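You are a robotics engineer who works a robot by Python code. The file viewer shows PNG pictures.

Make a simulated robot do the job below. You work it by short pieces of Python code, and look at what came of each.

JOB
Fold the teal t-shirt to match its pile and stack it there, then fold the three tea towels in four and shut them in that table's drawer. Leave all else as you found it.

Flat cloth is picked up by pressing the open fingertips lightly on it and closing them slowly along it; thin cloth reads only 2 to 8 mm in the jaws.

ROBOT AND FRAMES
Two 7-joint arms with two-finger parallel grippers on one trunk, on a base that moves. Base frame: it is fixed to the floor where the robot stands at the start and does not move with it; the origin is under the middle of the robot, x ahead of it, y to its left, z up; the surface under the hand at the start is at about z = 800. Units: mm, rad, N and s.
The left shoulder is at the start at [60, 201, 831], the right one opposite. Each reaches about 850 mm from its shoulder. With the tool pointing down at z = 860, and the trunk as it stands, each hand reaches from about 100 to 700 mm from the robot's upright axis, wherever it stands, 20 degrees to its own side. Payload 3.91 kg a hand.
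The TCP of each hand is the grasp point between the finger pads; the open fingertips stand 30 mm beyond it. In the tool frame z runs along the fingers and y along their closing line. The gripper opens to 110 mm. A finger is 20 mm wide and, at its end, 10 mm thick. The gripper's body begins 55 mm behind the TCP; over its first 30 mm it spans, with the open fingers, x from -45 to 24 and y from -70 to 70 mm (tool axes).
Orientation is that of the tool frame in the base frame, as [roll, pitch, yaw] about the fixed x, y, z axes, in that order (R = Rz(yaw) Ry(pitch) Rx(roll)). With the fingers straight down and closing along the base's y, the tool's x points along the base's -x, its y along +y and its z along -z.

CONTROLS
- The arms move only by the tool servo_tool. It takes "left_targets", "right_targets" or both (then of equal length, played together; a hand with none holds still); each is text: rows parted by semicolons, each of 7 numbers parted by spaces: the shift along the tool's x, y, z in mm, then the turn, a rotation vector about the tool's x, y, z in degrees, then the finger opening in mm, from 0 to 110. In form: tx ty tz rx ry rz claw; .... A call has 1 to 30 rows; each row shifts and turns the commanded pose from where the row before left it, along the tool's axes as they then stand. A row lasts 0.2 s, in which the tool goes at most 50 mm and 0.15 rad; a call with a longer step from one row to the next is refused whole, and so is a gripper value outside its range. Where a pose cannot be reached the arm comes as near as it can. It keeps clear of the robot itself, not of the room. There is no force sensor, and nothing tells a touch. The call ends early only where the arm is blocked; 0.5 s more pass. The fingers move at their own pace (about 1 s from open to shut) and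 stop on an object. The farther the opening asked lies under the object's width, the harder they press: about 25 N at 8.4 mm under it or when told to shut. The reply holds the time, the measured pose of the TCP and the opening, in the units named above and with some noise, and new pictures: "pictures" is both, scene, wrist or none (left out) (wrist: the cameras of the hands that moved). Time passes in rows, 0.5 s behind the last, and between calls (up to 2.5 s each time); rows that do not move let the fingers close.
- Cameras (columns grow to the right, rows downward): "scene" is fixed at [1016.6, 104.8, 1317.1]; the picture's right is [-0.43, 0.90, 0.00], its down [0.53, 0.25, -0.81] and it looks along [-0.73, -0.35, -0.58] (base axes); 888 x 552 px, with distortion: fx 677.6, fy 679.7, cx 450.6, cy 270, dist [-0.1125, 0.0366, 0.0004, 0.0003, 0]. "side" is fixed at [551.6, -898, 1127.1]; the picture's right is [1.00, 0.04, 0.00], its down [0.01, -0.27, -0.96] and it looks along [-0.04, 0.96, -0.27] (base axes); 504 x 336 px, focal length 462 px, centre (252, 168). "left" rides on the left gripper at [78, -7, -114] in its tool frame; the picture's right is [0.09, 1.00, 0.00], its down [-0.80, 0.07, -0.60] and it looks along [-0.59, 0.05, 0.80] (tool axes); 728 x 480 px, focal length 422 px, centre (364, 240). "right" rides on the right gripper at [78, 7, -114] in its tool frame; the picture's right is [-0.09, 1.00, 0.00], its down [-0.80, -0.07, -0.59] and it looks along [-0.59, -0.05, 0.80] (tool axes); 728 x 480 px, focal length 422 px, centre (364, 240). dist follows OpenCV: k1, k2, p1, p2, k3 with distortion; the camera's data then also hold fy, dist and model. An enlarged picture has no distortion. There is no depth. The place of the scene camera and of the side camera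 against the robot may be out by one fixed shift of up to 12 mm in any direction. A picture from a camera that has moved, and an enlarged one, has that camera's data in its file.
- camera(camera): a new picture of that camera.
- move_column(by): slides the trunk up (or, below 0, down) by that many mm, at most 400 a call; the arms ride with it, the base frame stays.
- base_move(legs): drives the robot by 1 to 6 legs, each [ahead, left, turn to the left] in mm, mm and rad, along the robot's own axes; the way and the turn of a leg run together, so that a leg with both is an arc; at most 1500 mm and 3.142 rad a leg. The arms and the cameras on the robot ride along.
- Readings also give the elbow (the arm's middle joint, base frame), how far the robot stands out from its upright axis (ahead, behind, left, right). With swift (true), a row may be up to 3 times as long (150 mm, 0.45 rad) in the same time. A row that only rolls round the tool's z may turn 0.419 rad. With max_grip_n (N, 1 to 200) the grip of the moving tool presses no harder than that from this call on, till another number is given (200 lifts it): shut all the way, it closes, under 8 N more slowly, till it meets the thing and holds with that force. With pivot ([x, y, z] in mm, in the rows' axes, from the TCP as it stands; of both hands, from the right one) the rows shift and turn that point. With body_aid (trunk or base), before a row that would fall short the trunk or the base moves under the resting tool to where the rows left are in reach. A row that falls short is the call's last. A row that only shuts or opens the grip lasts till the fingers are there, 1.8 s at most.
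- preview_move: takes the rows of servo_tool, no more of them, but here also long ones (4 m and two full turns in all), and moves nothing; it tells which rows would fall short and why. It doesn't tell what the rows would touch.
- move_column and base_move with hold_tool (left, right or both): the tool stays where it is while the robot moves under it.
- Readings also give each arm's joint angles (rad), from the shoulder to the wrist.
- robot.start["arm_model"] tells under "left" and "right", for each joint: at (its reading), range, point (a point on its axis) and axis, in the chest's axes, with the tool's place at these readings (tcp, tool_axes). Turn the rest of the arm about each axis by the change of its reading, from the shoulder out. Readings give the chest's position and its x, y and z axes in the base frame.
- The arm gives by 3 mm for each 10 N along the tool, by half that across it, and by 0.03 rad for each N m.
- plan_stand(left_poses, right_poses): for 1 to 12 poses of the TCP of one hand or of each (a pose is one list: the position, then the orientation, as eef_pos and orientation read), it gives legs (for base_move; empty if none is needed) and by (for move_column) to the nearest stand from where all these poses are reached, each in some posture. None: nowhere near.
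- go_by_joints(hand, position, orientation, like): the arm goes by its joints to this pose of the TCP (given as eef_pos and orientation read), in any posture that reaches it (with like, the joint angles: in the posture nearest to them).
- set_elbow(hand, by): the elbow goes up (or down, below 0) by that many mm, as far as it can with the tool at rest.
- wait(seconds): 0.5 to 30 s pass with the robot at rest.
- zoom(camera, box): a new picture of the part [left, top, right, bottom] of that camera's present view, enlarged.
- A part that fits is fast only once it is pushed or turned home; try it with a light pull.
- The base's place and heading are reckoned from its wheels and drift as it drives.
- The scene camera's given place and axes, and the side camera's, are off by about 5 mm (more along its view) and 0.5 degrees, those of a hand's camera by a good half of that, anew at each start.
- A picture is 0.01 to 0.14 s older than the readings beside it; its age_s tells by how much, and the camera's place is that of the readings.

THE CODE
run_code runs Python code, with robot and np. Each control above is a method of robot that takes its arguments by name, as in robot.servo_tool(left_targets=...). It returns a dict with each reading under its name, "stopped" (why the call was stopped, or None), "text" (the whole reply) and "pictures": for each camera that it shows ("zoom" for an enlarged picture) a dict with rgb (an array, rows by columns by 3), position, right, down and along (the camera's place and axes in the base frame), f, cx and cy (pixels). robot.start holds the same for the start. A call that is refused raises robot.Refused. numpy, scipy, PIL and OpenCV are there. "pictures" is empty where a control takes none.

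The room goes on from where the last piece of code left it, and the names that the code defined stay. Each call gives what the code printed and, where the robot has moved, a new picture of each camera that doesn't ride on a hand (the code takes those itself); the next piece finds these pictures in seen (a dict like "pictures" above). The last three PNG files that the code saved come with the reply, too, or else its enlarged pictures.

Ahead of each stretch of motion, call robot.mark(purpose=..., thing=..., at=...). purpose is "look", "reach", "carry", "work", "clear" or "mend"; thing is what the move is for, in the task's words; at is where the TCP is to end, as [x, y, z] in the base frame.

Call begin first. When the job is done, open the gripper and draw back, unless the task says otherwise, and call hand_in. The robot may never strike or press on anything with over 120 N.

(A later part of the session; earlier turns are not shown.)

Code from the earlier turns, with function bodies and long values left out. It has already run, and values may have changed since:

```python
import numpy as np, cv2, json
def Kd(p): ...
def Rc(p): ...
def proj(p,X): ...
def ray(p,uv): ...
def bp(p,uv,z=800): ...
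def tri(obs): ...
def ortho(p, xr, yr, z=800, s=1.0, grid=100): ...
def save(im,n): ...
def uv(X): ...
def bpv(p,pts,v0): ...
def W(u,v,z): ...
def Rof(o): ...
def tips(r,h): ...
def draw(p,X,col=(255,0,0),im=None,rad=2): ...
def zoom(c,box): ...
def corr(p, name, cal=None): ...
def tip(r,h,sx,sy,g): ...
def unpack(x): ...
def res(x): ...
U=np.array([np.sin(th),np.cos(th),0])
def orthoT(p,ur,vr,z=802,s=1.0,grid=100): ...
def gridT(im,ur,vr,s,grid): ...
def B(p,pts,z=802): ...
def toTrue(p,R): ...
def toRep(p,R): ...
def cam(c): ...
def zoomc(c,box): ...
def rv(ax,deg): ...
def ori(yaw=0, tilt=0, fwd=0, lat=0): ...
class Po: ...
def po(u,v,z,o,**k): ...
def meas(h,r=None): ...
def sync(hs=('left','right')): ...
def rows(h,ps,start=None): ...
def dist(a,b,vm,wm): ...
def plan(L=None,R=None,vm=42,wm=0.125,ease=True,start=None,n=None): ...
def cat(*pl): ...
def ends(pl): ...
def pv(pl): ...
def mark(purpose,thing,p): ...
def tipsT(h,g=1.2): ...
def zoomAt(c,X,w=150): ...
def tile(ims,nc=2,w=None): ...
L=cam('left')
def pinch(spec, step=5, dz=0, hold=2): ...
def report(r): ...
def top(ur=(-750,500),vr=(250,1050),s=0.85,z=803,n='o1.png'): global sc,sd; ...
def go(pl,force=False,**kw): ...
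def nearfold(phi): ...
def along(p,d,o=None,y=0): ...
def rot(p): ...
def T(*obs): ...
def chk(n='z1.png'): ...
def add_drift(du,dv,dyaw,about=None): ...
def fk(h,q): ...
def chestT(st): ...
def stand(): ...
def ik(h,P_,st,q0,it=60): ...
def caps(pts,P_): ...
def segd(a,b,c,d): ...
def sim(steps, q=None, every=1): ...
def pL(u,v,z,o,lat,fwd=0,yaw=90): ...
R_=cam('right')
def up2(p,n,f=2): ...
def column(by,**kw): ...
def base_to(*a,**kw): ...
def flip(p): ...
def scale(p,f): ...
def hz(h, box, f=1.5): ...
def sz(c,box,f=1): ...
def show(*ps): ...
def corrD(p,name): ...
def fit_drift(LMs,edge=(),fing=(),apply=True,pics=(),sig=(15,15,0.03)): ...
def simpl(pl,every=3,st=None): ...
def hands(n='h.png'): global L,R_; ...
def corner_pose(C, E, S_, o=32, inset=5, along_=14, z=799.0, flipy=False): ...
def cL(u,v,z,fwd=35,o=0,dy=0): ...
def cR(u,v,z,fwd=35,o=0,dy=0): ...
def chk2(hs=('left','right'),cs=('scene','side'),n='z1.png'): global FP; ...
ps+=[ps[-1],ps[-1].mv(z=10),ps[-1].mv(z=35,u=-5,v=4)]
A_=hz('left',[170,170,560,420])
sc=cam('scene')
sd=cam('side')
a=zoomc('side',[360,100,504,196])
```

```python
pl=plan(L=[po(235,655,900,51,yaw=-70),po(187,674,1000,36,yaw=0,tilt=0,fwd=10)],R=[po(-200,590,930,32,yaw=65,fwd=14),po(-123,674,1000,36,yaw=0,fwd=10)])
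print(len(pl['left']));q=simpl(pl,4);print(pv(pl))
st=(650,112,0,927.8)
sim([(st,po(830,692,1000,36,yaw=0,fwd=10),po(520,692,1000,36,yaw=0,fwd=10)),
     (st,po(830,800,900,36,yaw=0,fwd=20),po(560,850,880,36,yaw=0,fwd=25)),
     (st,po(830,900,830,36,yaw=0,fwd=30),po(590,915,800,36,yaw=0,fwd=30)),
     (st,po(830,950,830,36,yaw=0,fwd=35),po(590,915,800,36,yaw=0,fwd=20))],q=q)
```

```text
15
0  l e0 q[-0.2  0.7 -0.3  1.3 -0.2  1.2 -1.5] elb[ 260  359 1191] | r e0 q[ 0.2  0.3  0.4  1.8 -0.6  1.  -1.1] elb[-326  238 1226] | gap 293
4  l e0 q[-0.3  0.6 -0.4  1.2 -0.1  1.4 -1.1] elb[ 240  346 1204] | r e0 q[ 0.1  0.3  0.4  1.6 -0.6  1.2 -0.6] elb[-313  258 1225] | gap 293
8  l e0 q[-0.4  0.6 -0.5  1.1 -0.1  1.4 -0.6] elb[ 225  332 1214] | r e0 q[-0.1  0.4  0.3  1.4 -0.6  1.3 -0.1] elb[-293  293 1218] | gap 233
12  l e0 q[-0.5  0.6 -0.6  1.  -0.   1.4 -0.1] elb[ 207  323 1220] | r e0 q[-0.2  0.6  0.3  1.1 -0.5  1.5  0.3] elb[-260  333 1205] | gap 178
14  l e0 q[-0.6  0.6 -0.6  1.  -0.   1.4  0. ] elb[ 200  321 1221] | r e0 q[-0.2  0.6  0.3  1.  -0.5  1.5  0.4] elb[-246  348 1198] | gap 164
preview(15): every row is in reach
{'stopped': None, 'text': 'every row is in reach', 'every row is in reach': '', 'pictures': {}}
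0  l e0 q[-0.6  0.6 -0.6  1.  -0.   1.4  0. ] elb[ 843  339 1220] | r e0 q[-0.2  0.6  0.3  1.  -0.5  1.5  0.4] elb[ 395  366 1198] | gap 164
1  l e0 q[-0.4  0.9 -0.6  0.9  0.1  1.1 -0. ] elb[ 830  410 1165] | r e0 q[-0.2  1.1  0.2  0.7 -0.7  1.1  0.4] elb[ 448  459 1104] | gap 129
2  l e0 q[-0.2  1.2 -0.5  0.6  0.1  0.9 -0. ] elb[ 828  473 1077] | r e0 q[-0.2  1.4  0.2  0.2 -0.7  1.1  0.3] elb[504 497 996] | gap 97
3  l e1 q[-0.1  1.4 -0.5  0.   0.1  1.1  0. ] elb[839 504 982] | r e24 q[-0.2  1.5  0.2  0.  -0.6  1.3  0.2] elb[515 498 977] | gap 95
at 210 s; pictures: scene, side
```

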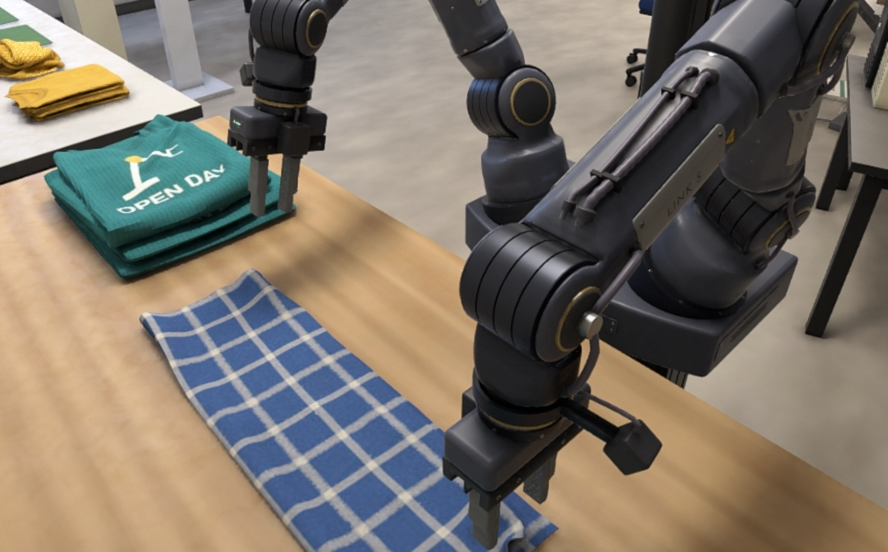

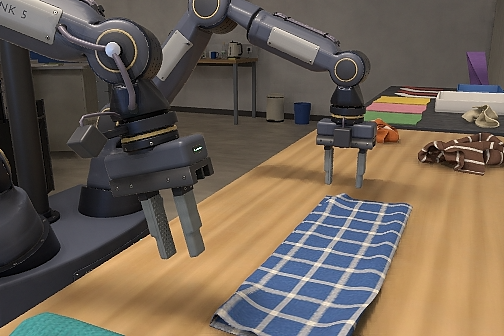

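```python
robot.mark(purpose='reach',thing='brown tea towel',at=[float(x) for x in po(520,692,1000,36,fwd=10).tcp])
go(pl)
base_to(640,112,0)
print(stand())
hands()
```

```text
t 213.3 stopped None | chest [  7.5  93.7 928.1] hd -1.8
  left tip(u,v,z)=[ 184.5  675.5 1001.4] dir=[-0.005  0.175 -0.985] y=[ 1.    -0.004 -0.006] o=36.4 err [-2.5  1.5  1.4] elb [ 193.9  332.3 1223. ] q [-0.58  0.63 -0.63  1.02  0.    1.43  0.05]
  right tip(u,v,z)=[-125.5  670.7  999.4] dir=[-0.004  0.177 -0.984] y=[ 1.     0.006 -0.003] o=36.0 err [-2.5 -3.3 -0.6] elb [-256.2  346.8 1196.2] q [-0.21  0.62  0.27  1.   -0.55  1.51  0.42]
leg [ 16.681 632.519   0.005]
t 217.1 stopped None | chest [651.2 118.9 928.5] hd -2.4
  left tip(u,v,z)=[ 822.   701.8 1000.5] dir=[-0.006  0.174 -0.985] y=[ 1.     0.009 -0.005] o=36.4 err [0. 0. 0.] elb [ 832.2  373.1 1221.9] q [-0.58  0.63 -0.63  1.02  0.    1.43  0.05]
  right tip(u,v,z)=[512.5 695.3 999.6] dir=[-0.004  0.177 -0.984] y=[ 1.     0.013 -0.002] o=36.0 err [0. 0. 0.] elb [ 382.6  383.2 1201.2] q [-0.21  0.62  0.27  1.   -0.55  1.51  0.42]
(np.float64(651.2), np.float64(118.9), np.float64(-0.8709933471037736), np.float64(928.5))
at 217 s; pictures: scene, side, h.png
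```

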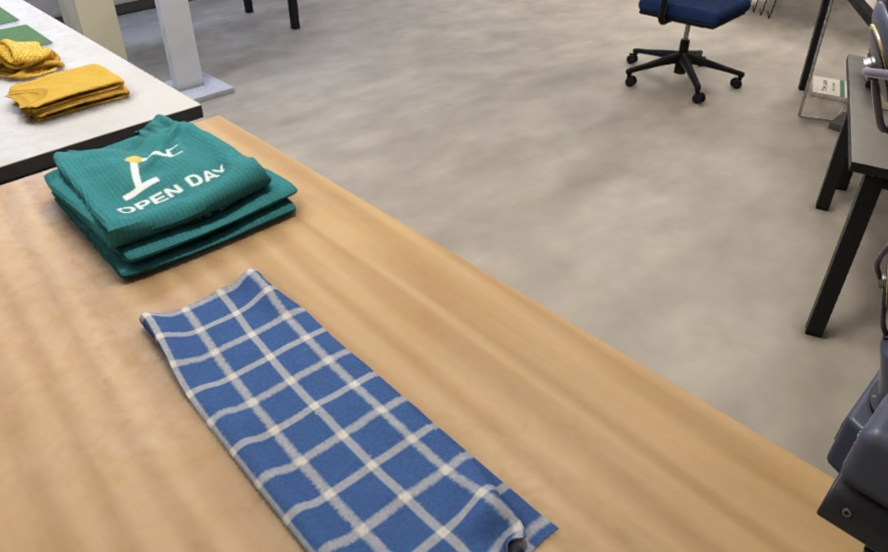

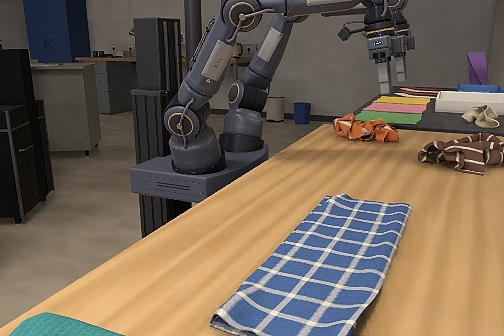

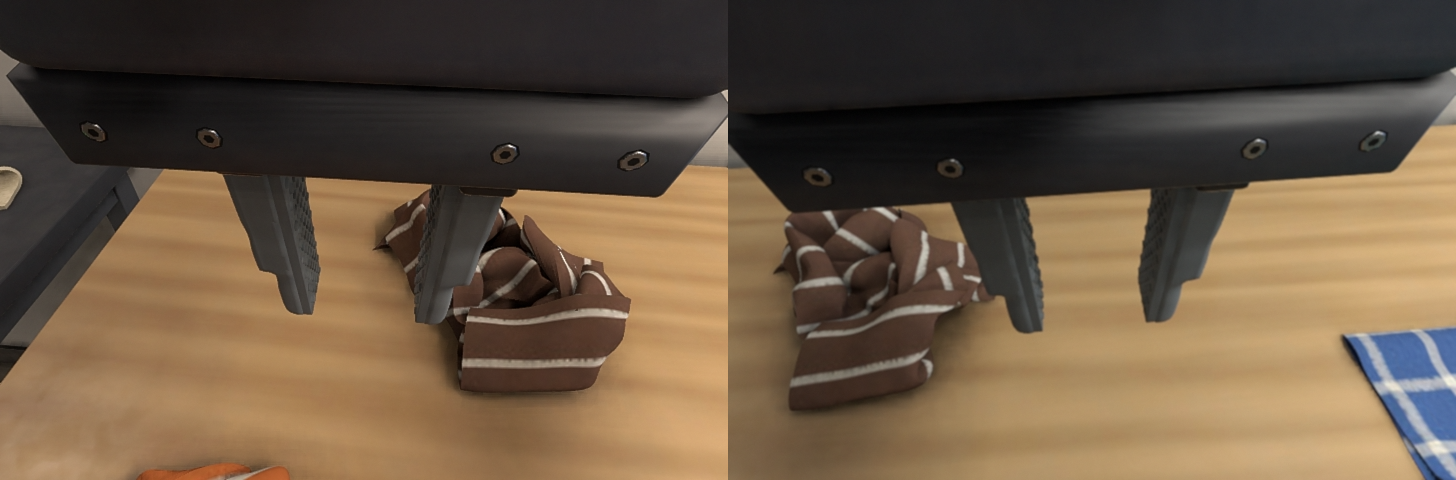

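```python
bl=hz('left',[360,180,660,400],1.6);br=hz('right',[20,200,330,420],1.6);bs=sz('side',[404,112,504,180],2.2)
show(bl,br,bs)
print(bl['rgb'].shape,br['rgb'].shape,bs['rgb'].shape)
```

```text
(768, 1165, 3) (768, 1165, 3) (739, 1109, 3)
at 217 s; pictures: z1.png, z2.png, z3.png
```

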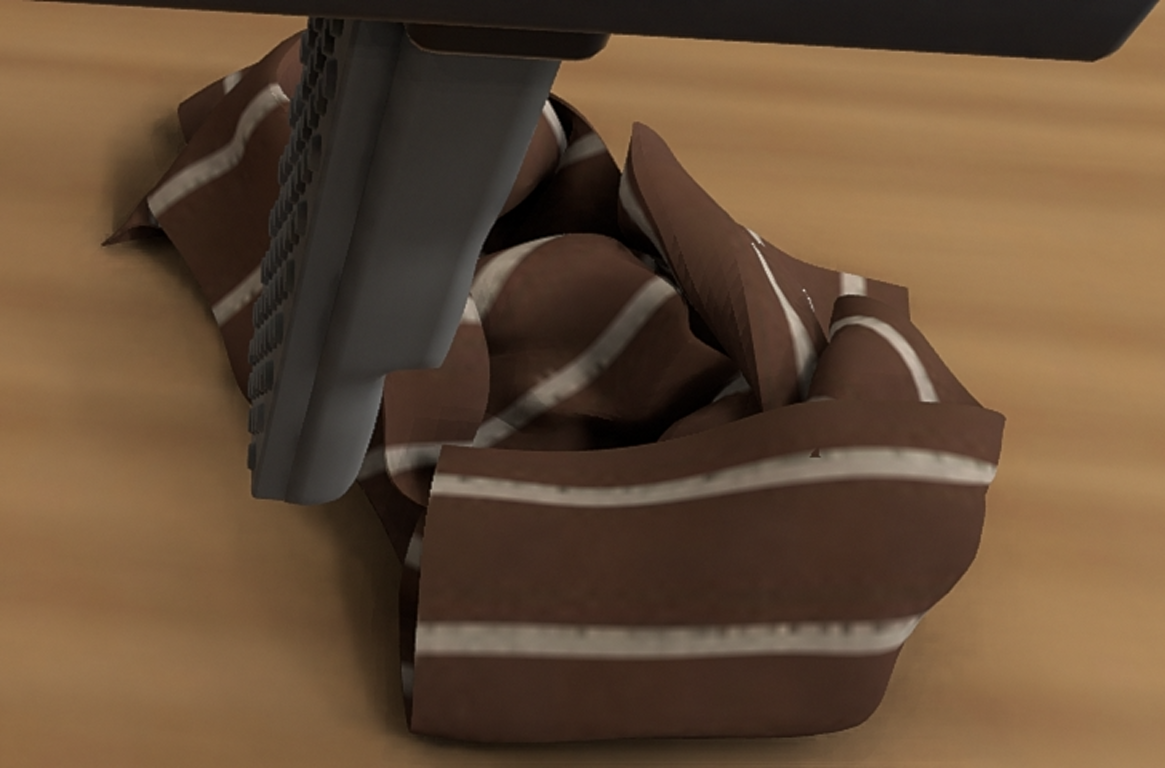

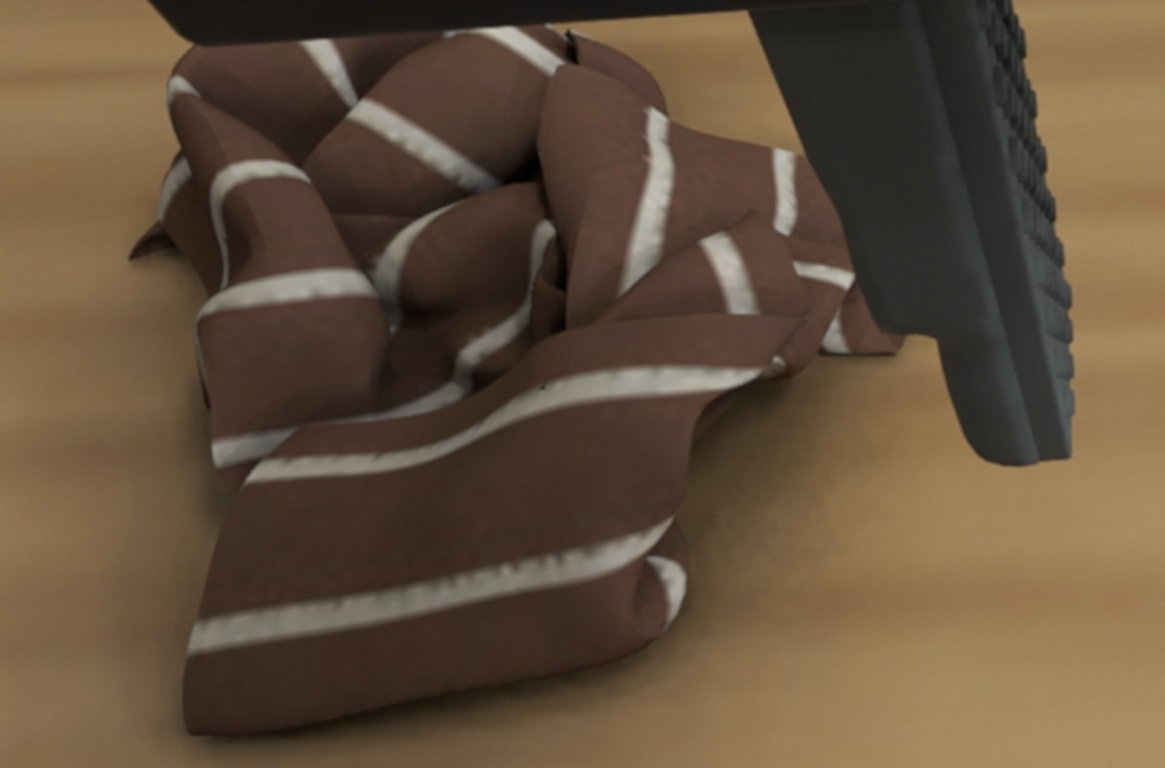

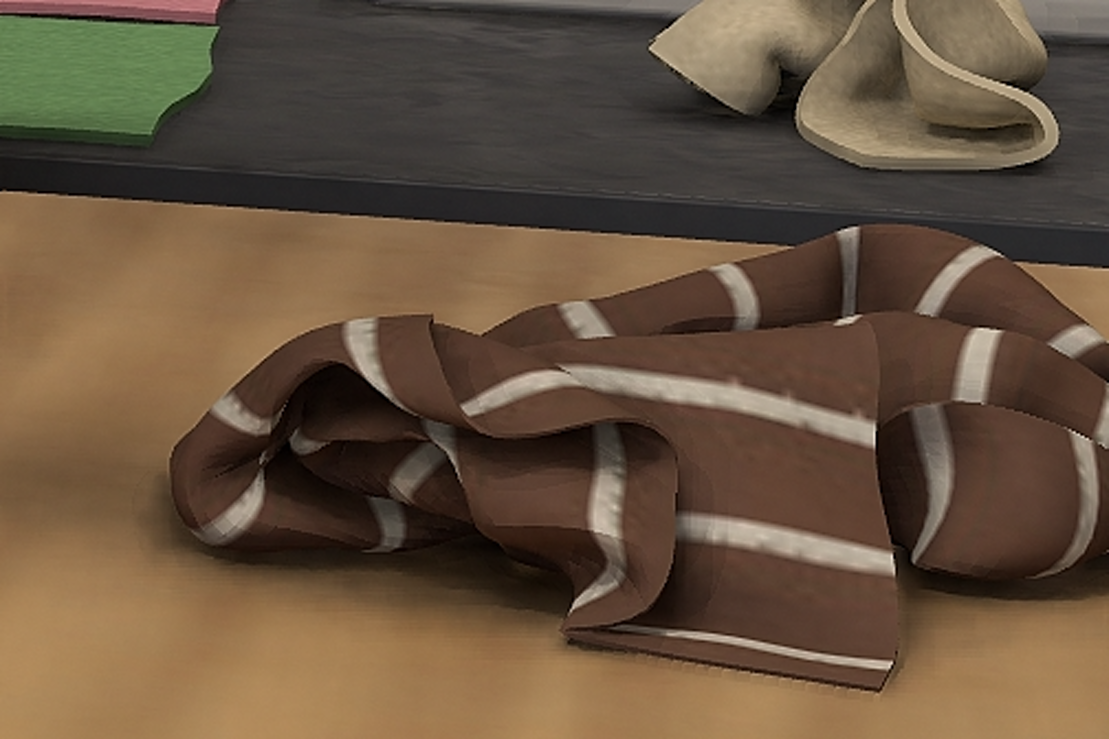

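```python
print('A',T((bl,(440,447)),(br,(298,428))))
print('peak',T((bl,(1003,415)),(br,(805,318))),T((bl,(1003,415)),(br,(805,318)),(bs,(432,315))))
print('C',T((bl,(908,288)),(bs,(882,690))),B(bl,[(908,288)],801),B(bs,[(882,690)],801))
print('D',T((bl,(105,243)),(br,(130,258))))
print('fold near left',T((bl,(412,730)),(br,(187,730))))
print('S',B(br,[(895,352)],802),B(bs,[(565,637)],802))
chk2(cs=('side',))
```

```text
A (array([736.4, 835.3, 830.2]), np.float64(2.4))
peak (array([607.8, 836. , 855.3]), np.float64(0.8)) (array([610.4, 824.7, 868.5]), np.float64(33.5))
C (array([578.9, 926.5, 802.7]), np.float64(11.3)) [[576.7 932.1 801. ]] [[577.9 924.4 801. ]]
D (array([826.1, 923.7, 807. ]), np.float64(1.5))
fold near left (array([745.9, 769.1, 809.6]), np.float64(3.7))
S [[597.8 867.2 802. ]] [[593.5 858.2 802. ]]
at 217 s; pictures: z1.png
```

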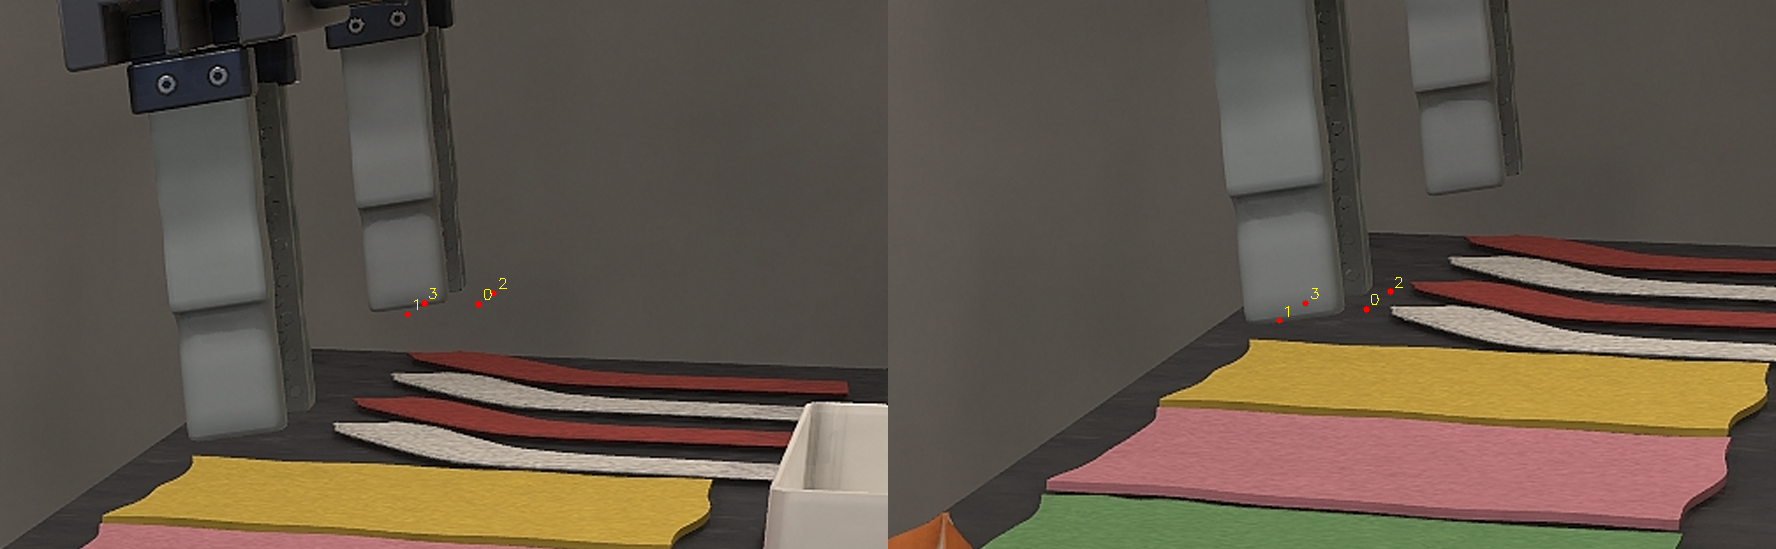

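```python
tl=tipsT('left');tr=tipsT('right')
fing=[(FP['side','left'],tl[1],(370,311)),(FP['side','left'],tl[0],(446,303)),(FP['side','right'],tr[1],(1247-888,321)),(FP['side','right'],tr[0],(1342-888,311))]
bb=hz('right',[590,310,690,376],1)
sb=sz('side',[370,180,454,236],1.6)
show(bb,sb)
print(uv(tl),uv(tr))
```

```text
[[ 802.5  710.9 1002.2]
 [ 802.7  692.2  998.9]
 [ 841.3  711.3 1002. ]
 [ 841.5  692.6  998.7]] [[ 493.1  704.4 1001.3]
 [ 493.4  685.7  997.9]
 [ 531.5  704.9 1001.2]
 [ 531.8  686.2  997.9]]
at 217 s; pictures: z1.png, z2.png
```

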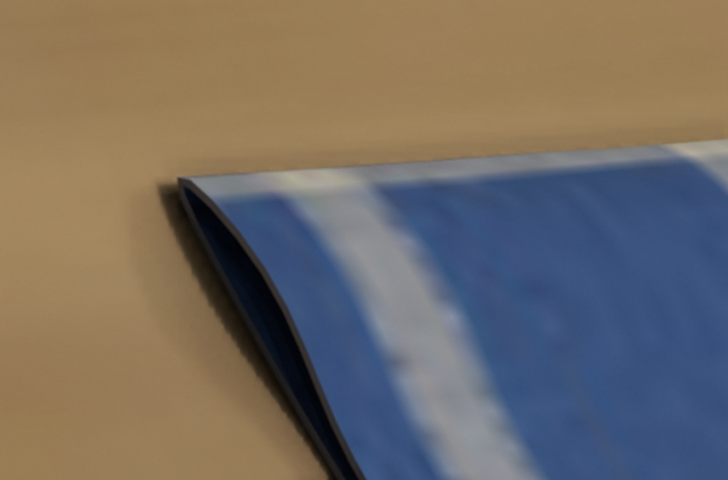

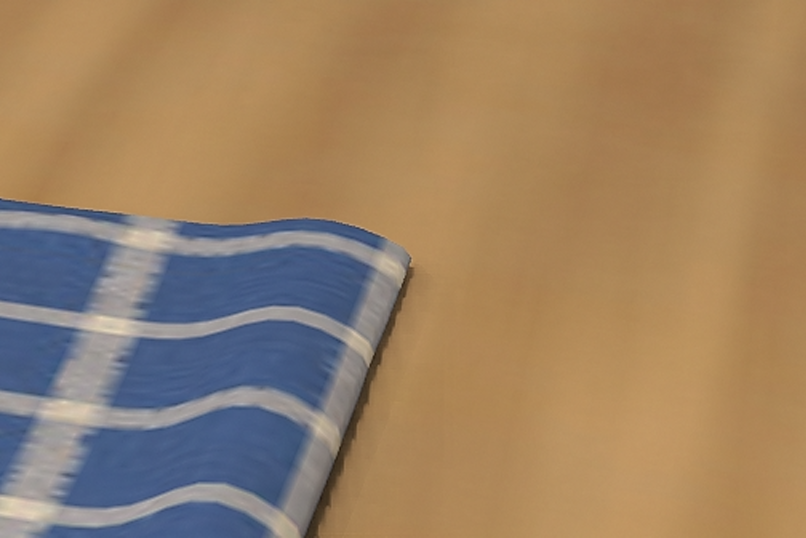

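```python
fing=[(FP['side','left'],tl[1]-10*U,(368,311)),(FP['side','left'],tl[0]-10*U,(447,303)),(FP['side','right'],tr[1]-10*U,(358,321)),(FP['side','right'],tr[0]-10*U,(455,311))]
fit_drift([dict(n='blue',o=[(bb,(178,178)),(sb,(411,260))],z=803),dict(n='C',o=[(bl,(908,288)),(bs,(882,690))],z=801),dict(n='A',o=[(bl,(440,447)),(br,(298,428))]),dict(n='D',o=[(bl,(105,243)),(br,(130,258))]),dict(n='S',o=[(br,(895,352)),(bs,(565,637))],z=802)],fing=fing,pics=[L,R_])
print(stand());sync()
print('A',T((bl,(440,447)),(br,(298,428))))
print('stripe1 end',T((bl,(433,484)),(br,(255,473))),'stripe2 end',T((bl,(416,633)),(br,(191,637))))
print('peak',T((bl,(1003,415)),(br,(805,318))))
print('dot',T((bl,(817,454)),(br,(543,386))))
a1=hz('left',[440,280,540,346],1.2);a2=hz('right',[60,290,160,356],1.2);a3=hz('left',[560,240,650,300],1.2)
show(a1,a2,a3)
```

```text
drift [-5.1 -6.9] 0.57 deg; cam rot [ 0.03  0.06 -0.04 -0.    0.26 -0.17] rms 0.6
  blue [281.  787.  802.4]
  C [579.7 924.7 800.9]
  A [737.9 828.  828.2]
  D [828.8 916.5 804. ]
  S [598.2 858.5 801.7]
(np.float64(646.1), np.float64(112.1), np.float64(-0.30511044183070485), np.float64(928.5))
A (array([737.9, 828. , 828.1]), np.float64(0.8))
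stripe1 end (array([741.5, 813.8, 830.9]), np.float64(0.8)) stripe2 end (array([746.7, 778.1, 820.2]), np.float64(2.1))
peak (array([608.9, 829.7, 853.7]), np.float64(2.5))
dot (array([662. , 806.8, 862.9]), np.float64(0.4))
at 217 s; pictures: z1.png, z2.png, z3.png
```

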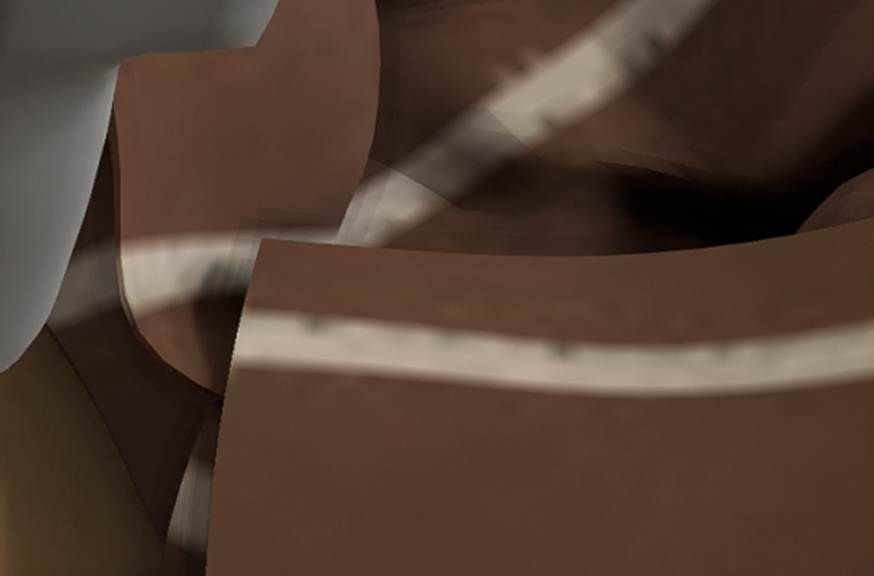

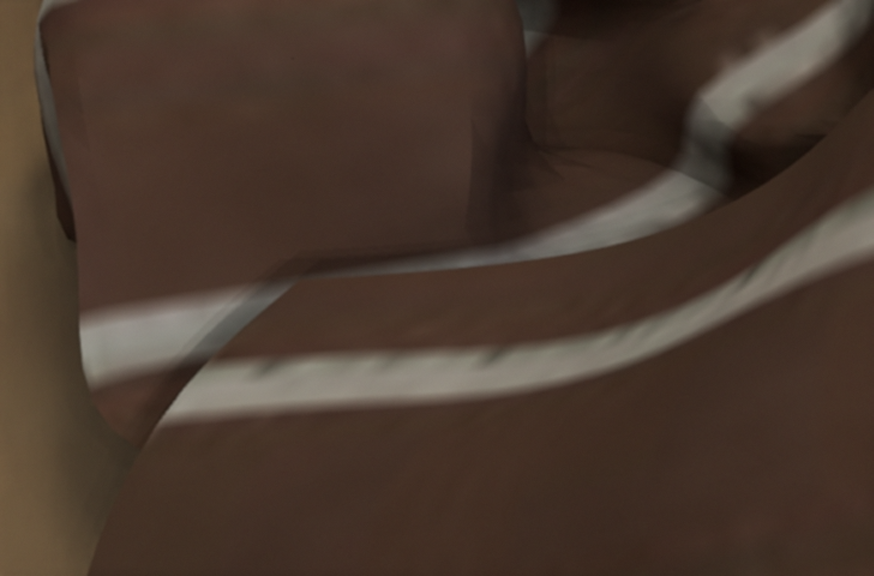

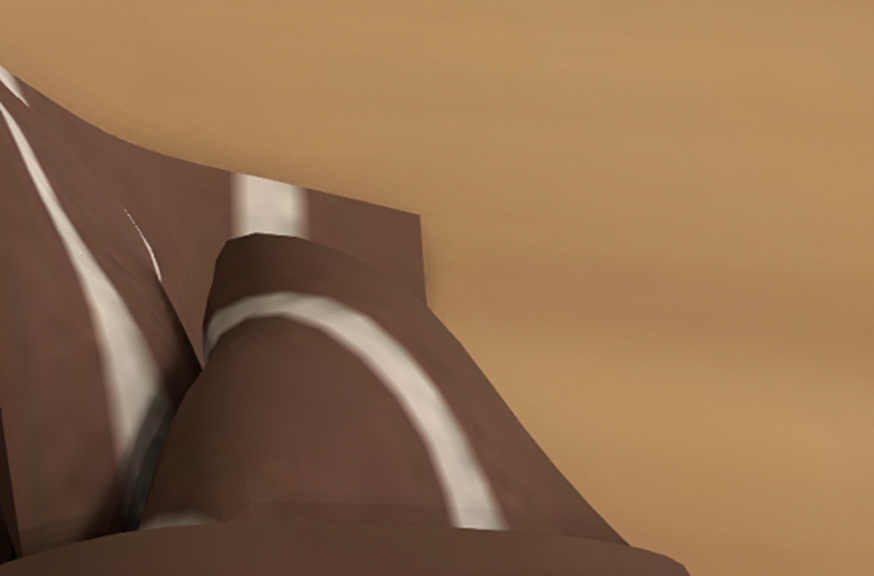

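```python
print('A',T((a1,(261,238)),(a2,(296,280))))
print('ridge stripe end far',T((a1,(121,243)),(a2,(81,322))),'near',T((a1,(127,310)),(a2,(89,388))))
print('ridge low end',T((a1,(220,400)),(a2,(138,445))))
print('marks',T((a1,(318,324)),(a2,(266,368))),T((a1,(563,350)),(a2,(494,356))))
def epi(pa,px,pb,zs):
    d=ray(pa,[px])[0];o=pa['position'];X=np.array([o+d*(z-o[2])/d[2] for z in zs]);return X,proj(pb,X)
im=a2['rgb'].copy()
for px in [(400,252),(550,256),(700,246),(850,221),(360,225),(470,155),(560,95),(372,120),(345,230)]:
    X,q=epi(a1,px,a2,[800,810,820,830,840,850,860])
    for k,(x,y) in enumerate(q):
        cv2.circle(im,(int(x),int(y)),2,(255,0,0),-1);cv2.putText(im,str(k),(int(x)+2,int(y)-3),0,0.35,(255,255,0),1)
    print(px,np.round(uv(X)[[0,3,6]]).tolist())
save(im,'z1.png')
```

```text
A (array([738.2, 827.9, 831. ]), np.float64(4.6))
ridge stripe end far (array([753.6, 821.4, 836. ]), np.float64(0.2)) near (array([752.6, 816.3, 832.1]), np.float64(1.3))
ridge low end (array([744.4, 807.4, 832.7]), np.float64(13.5))
marks (array([734.5, 814.9, 834.6]), np.float64(3.6)) (array([711.7, 812.5, 836.8]), np.float64(3.7))
(400, 252) [[715.0, 851.0, 800.0], [724.0, 828.0, 830.0], [733.0, 804.0, 860.0]]
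(550, 256) [[698.0, 852.0, 800.0], [709.0, 829.0, 830.0], [720.0, 805.0, 860.0]]
(700, 246) [[681.0, 856.0, 800.0], [693.0, 832.0, 830.0], [706.0, 807.0, 860.0]]
(850, 221) [[663.0, 861.0, 800.0], [677.0, 836.0, 830.0], [691.0, 812.0, 860.0]]
(360, 225) [[719.0, 855.0, 800.0], [728.0, 831.0, 830.0], [737.0, 807.0, 860.0]]
(470, 155) [[705.0, 866.0, 800.0], [715.0, 841.0, 830.0], [725.0, 816.0, 860.0]]
(560, 95) [[693.0, 876.0, 800.0], [705.0, 850.0, 830.0], [716.0, 824.0, 860.0]]
(372, 120) [[716.0, 870.0, 800.0], [725.0, 845.0, 830.0], [734.0, 820.0, 860.0]]
(345, 230) [[720.0, 854.0, 800.0], [729.0, 830.0, 830.0], [738.0, 806.0, 860.0]]
at 217 s; pictures: z1.png
```

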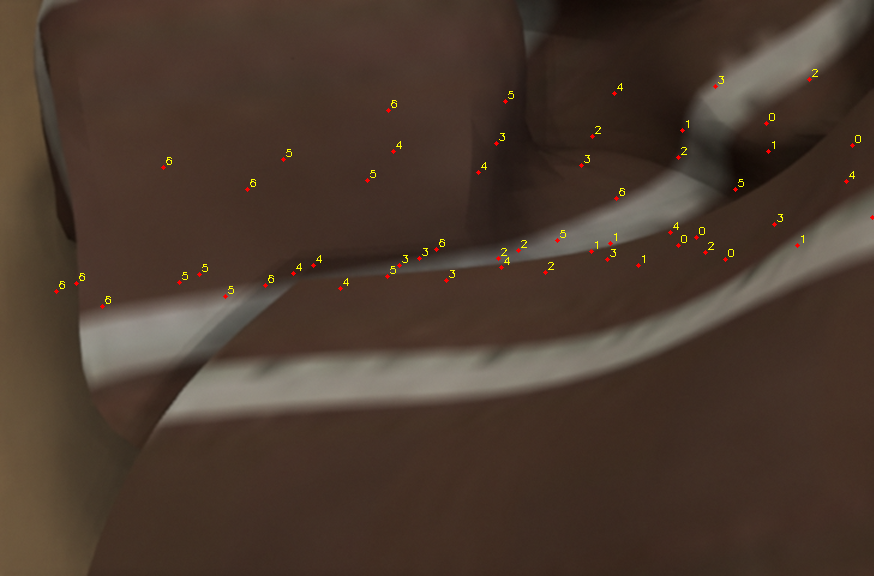

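```python
print('C stripe1',T((bl,(852,274)),(br,(786,150))),'stripe2',T((bl,(752,232)),(br,(657,110))),'top',T((bl,(637,123)),(br,(562,66))))
pc,yw,f=corner_pose((580,925),(598,858),(620,930),o=32,inset=-2,along_=14)
print(uv(pc.tip),yw,f)
c=uv(pc.tip)[0]
gR=po(c[0],c[1],804,32,yaw=yw,tilt=30)
gL=pL(708,818,824,34,-22,fwd=8,yaw=-90)
print(uv(gL.R.T+W(0,0,0))) 
pl=plan(L=[pL(780,760,940,34,-15,fwd=9,yaw=-60),along(gL,-45)],R=[po(555,800,930,34,yaw=-8,tilt=22),along(gR,-45)])
q=simpl(pl,4);print(pv(pl))
sim([(stand(),gL,gR)],q=q)
for fw in (0,4): sim([(stand(),pL(708,818,824,34,-22,fwd=fw,yaw=-90),gR)],q=q)
```

```text
C stripe1 (array([622.9, 890.5, 845.7]), np.float64(18.1)) stripe2 (array([653.9, 891.7, 860.1]), np.float64(25.2)) top (array([682.4, 915.7, 866.7]), np.float64(0.6))
[[597.2 915.1 799. ]] -15.037815903582251 1
[[ 0.9  0.1 -0.4]
 [ 0.   1.   0.1]
 [-0.4  0.1 -0.9]]
0  l e0 q[-0.6  0.6 -0.6  1.   0.   1.4 -0. ] elb[ 841  341 1221] | r e0 q[-0.2  0.6  0.3  1.  -0.6  1.5  0.4] elb[ 388  365 1199] | gap 164
4  l e0 q[-0.4  0.7 -0.5  1.   0.1  1.4 -0.5] elb[ 856  362 1208] | r e0 q[-0.2  0.7  0.2  1.  -0.6  1.4  0.5] elb[ 403  384 1186] | gap 151
8  l e0 q[-0.3  0.8 -0.3  0.8  0.1  1.4 -0.9] elb[ 863  403 1174] | r e0 q[-0.3  0.9  0.2  0.8 -0.7  1.3  0.6] elb[ 432  420 1155] | gap 126
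12  l e0 q[-0.2  1.  -0.2  0.6  0.1  1.4 -1.4] elb[ 858  451 1119] | r e0 q[-0.3  1.2  0.1  0.5 -0.7  1.2  0.7] elb[ 490  467 1082] | gap 74
14  l e0 q[-0.2  1.1 -0.1  0.5  0.1  1.4 -1.5] elb[ 849  472 1084] | r e0 q[-0.3  1.4  0.1  0.1 -0.7  1.3  0.6] elb[ 533  486 1007] | gap 39
preview(15): every row is in reach
{'stopped': None, 'text': 'every row is in reach', 'every row is in reach': '', 'pictures': {}}
0  l e0 q[-0.2  1.2 -0.1  0.5  0.1  1.3 -1.5] elb[ 841  480 1067] | r e9 q[-0.3  1.5  0.1  0.  -0.7  1.2  0.6] elb[535 492 973] | gap 33
0  l e5 q[-0.1  1.4 -0.1  0.   0.2  1.7 -1.4] elb[822 503 992] | r e9 q[-0.3  1.5  0.1  0.  -0.7  1.2  0.6] elb[535 492 973] | gap 27
0  l e0 q[-0.2  1.3 -0.1  0.3  0.2  1.5 -1.5] elb[ 832  493 1034] | r e9 q[-0.3  1.5  0.1  0.  -0.7  1.2  0.6] elb[535 492 973] | gap 30
at 217 s; pictures: scene, side
```

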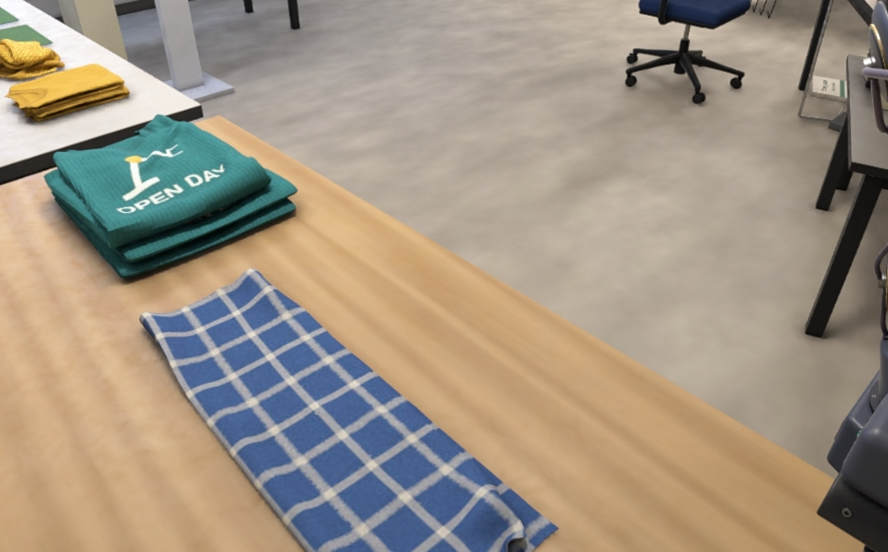

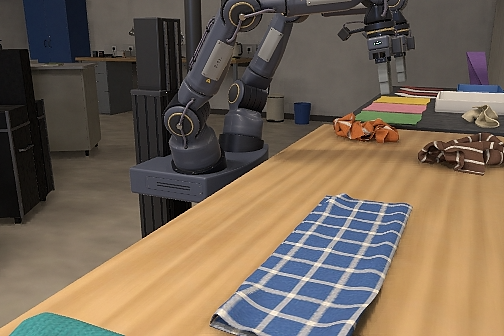

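```python
gR=po(603,915,805,32,yaw=-3,tilt=35)
gL=pL(708,818,824,34,-24,fwd=7,yaw=-90)
pl=plan(L=[pL(780,760,940,34,-15,fwd=9,yaw=-60),along(gL,-45)],R=[po(560,805,935,34,yaw=-2,tilt=25),gR.mv(v=-14,z=50)])
q=simpl(pl,20);sim([(stand(),gL,gR)],q=q)
mark('reach','brown tea towel',gL)
go(pl)
hands()
```

```text
0  l e0 q[-0.6  0.6 -0.6  1.   0.   1.4 -0. ] elb[ 841  341 1221] | r e0 q[-0.2  0.6  0.3  1.  -0.6  1.5  0.4] elb[ 388  364 1199] | gap 163
14  l e0 q[-0.1  1.1 -0.1  0.5  0.2  1.4 -1.5] elb[ 853  476 1076] | r e0 q[-0.3  1.2  0.2  0.5 -0.8  1.   0.5] elb[ 491  478 1060] | gap 47
0  l e0 q[-0.1  1.2 -0.1  0.5  0.2  1.3 -1.5] elb[ 844  483 1060] | r e0 q[-0.3  1.4  0.2  0.4 -0.8  0.9  0.5] elb[ 498  490 1024] | gap 33
t 220.8 stopped None | chest [646.5 111.9 928.6] hd -2.4
  left tip(u,v,z)=[727.5 813.8 865.3] dir=[-0.404  0.115 -0.907] y=[0.002 0.992 0.125] o=34.5 err [1.2 0.8 0.5] elb [ 847.   512.4 1079.8] q [-0.14  1.13 -0.09  0.47  0.14  1.42 -1.52]
  right tip(u,v,z)=[603.4 903.8 855.4] dir=[-0.032  0.572 -0.82 ] y=[0.998 0.056 0.   ] o=31.8 err [0.4 2.8 0.4] elb [ 484.1  498.9 1060.6] q [-0.3   1.25  0.13  0.49 -0.75  0.99  0.53]
at 221 s; pictures: scene, side, h.png
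```

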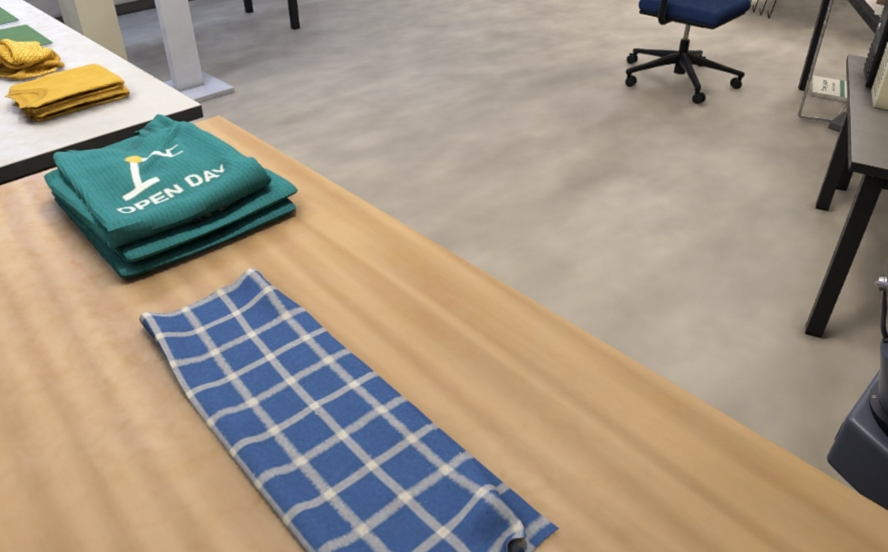

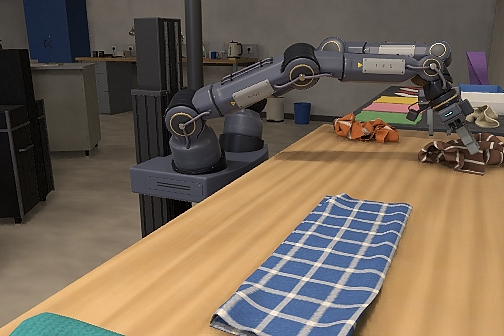

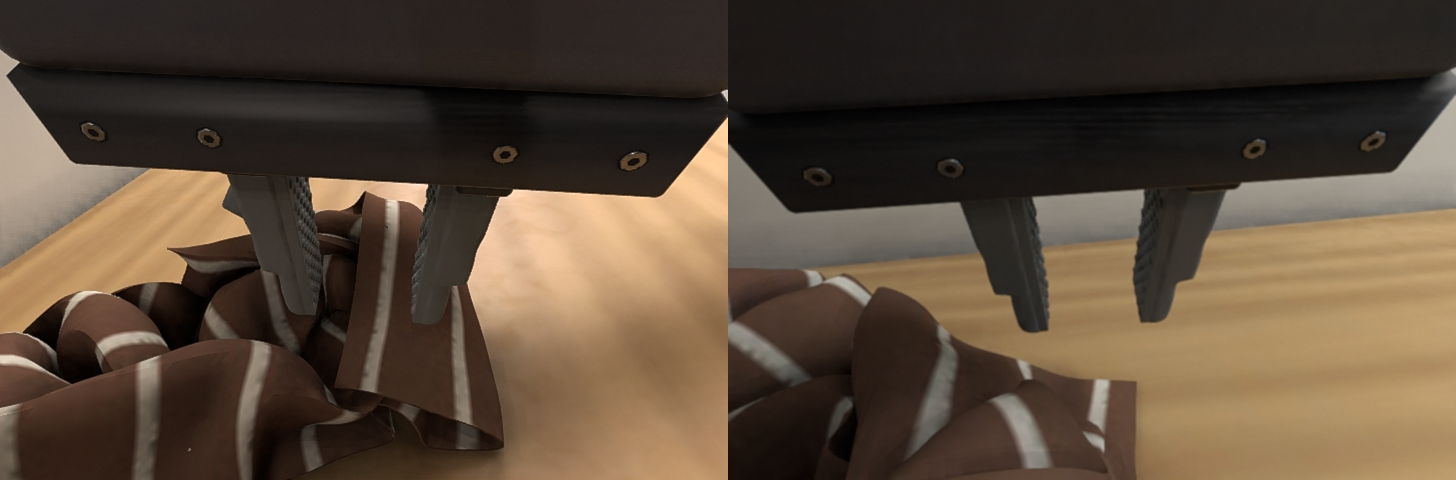

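```python
def foot(p):
    out=[]
    for s in(1,-1):
        for x,y in((-10,0),(10,0),(10,10),(-10,10)):
            out.append(p.tip+p.R[:,0]*x+p.R[:,1]*s*(p.o/2+y))
    return np.array(out)
def drawfoot(pic,*ps):
    im=pic['rgb'].copy()
    for p in ps:
        q=proj(pic,foot(p))
        for k in(0,4): cv2.polylines(im,[q[k:k+4].astype(np.int32)],True,(0,255,0) if k==0 else (0,200,255),1)
    return im
c1=hz('left',[270,290,520,460],1.5);c2=hz('right',[280,330,480,465],1.2)
save(drawfoot(c1,gL),'z1.png');save(drawfoot(c2,gR),'z2.png')
```

```text
at 221 s; pictures: z1.png, z2.png
```

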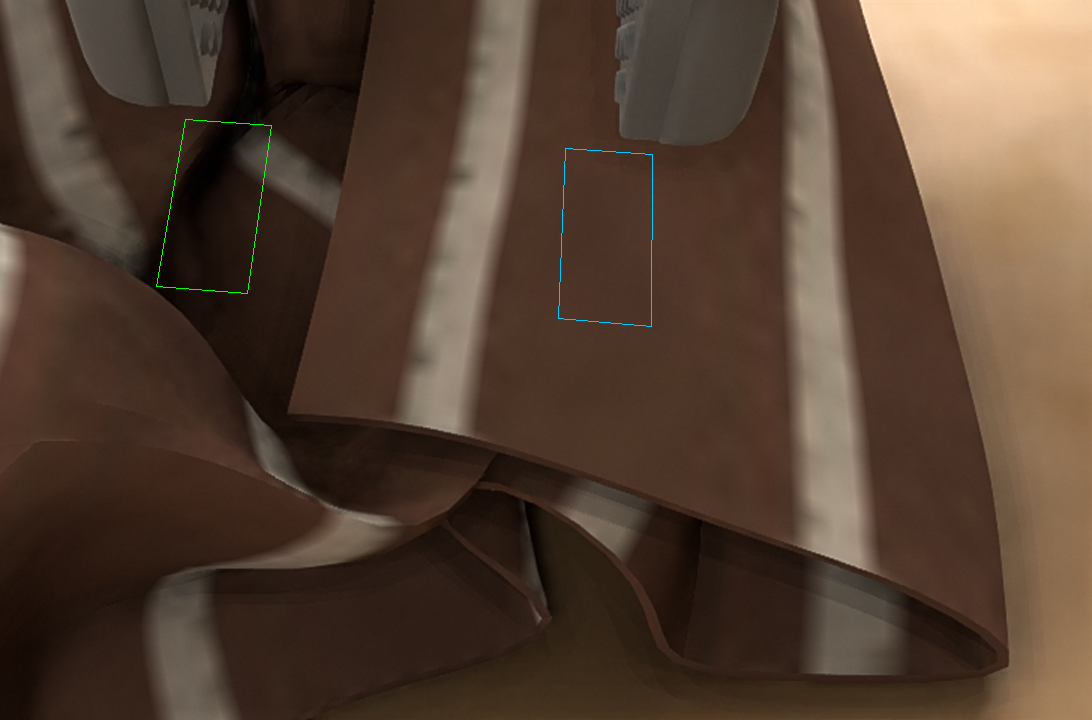

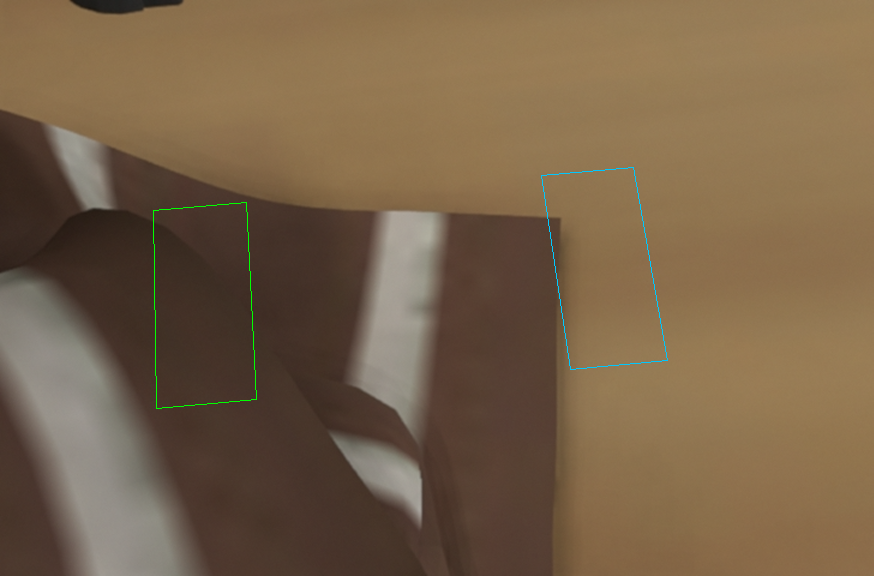

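```python
gR=po(607.5,914,804,32,yaw=-3,tilt=35)
gL=pL(709,817,823,32,-24,fwd=5,yaw=-90)
pl=plan(L=[gL],R=[gR],vm=22)
go(pl)
hands()
```

```text
t 222.3 stopped None | chest [646.5 111.5 928.7] hd -2.4
  left tip(u,v,z)=[709.6 816.5 823.7] dir=[-0.408  0.081 -0.91 ] y=[0.    0.996 0.089] o=32.5 err [ 0.6 -0.5  0.7] elb [ 833.9  524.1 1048.4] q [-0.14  1.23 -0.09  0.42  0.14  1.4  -1.51]
  right tip(u,v,z)=[608.1 915.2 806.2] dir=[-0.027  0.575 -0.818] y=[0.999 0.054 0.005] o=31.7 err [0.6 1.2 2.2] elb [ 494.9  512.6 1026.3] q [-0.28  1.36  0.12  0.42 -0.74  0.94  0.53]
at 222 s; pictures: scene, side, h.png
```

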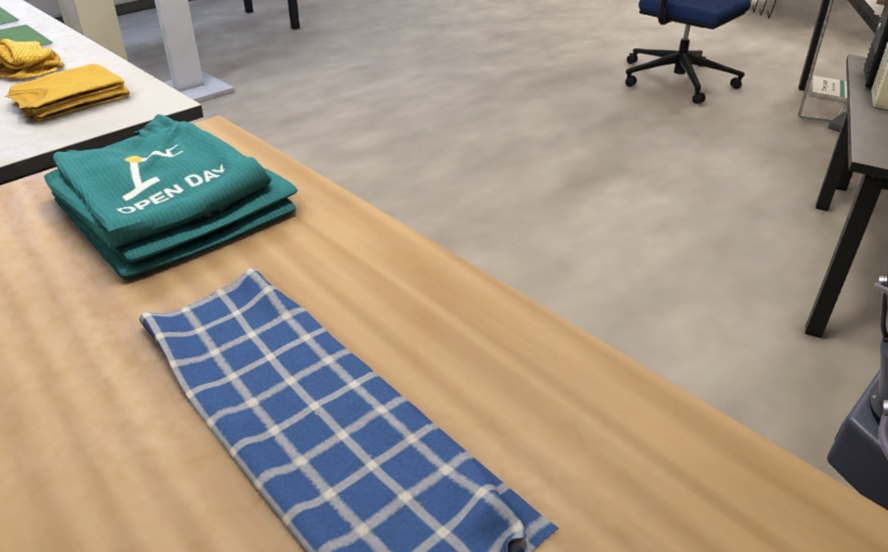

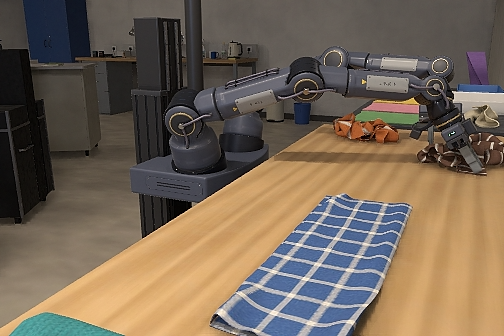

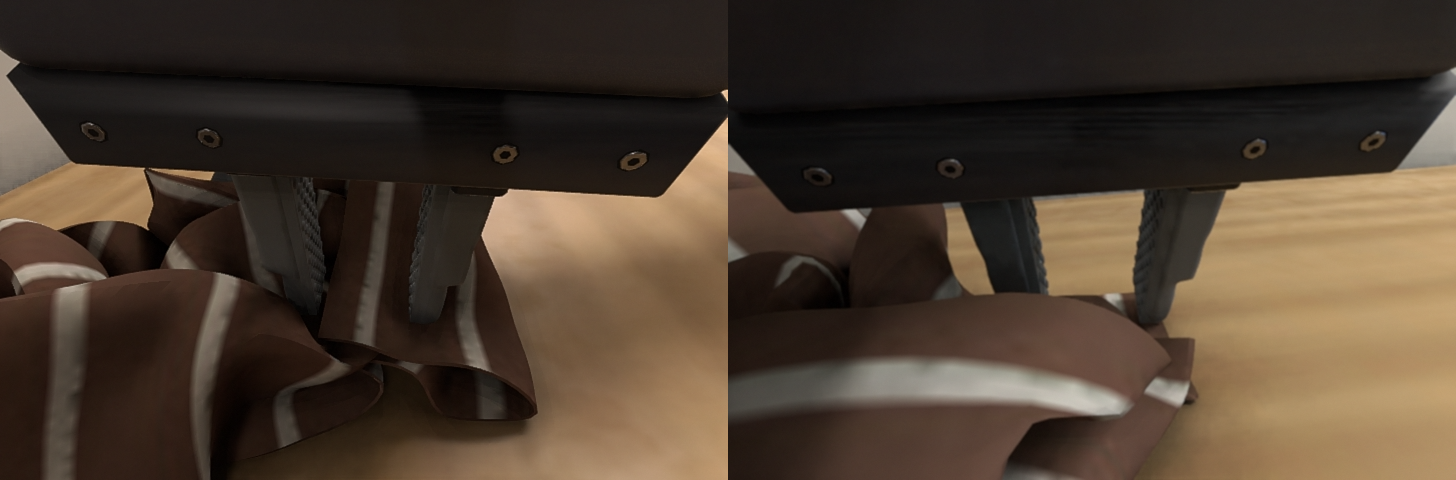

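```python
c1=hz('left',[270,250,480,390],1.3);c2=hz('right',[330,260,500,375],1.0);c3=sz('side',[420,125,504,181],1.8)
show(c1,c2,c3)
```

```text
at 222 s; pictures: z1.png, z2.png, z3.png
```

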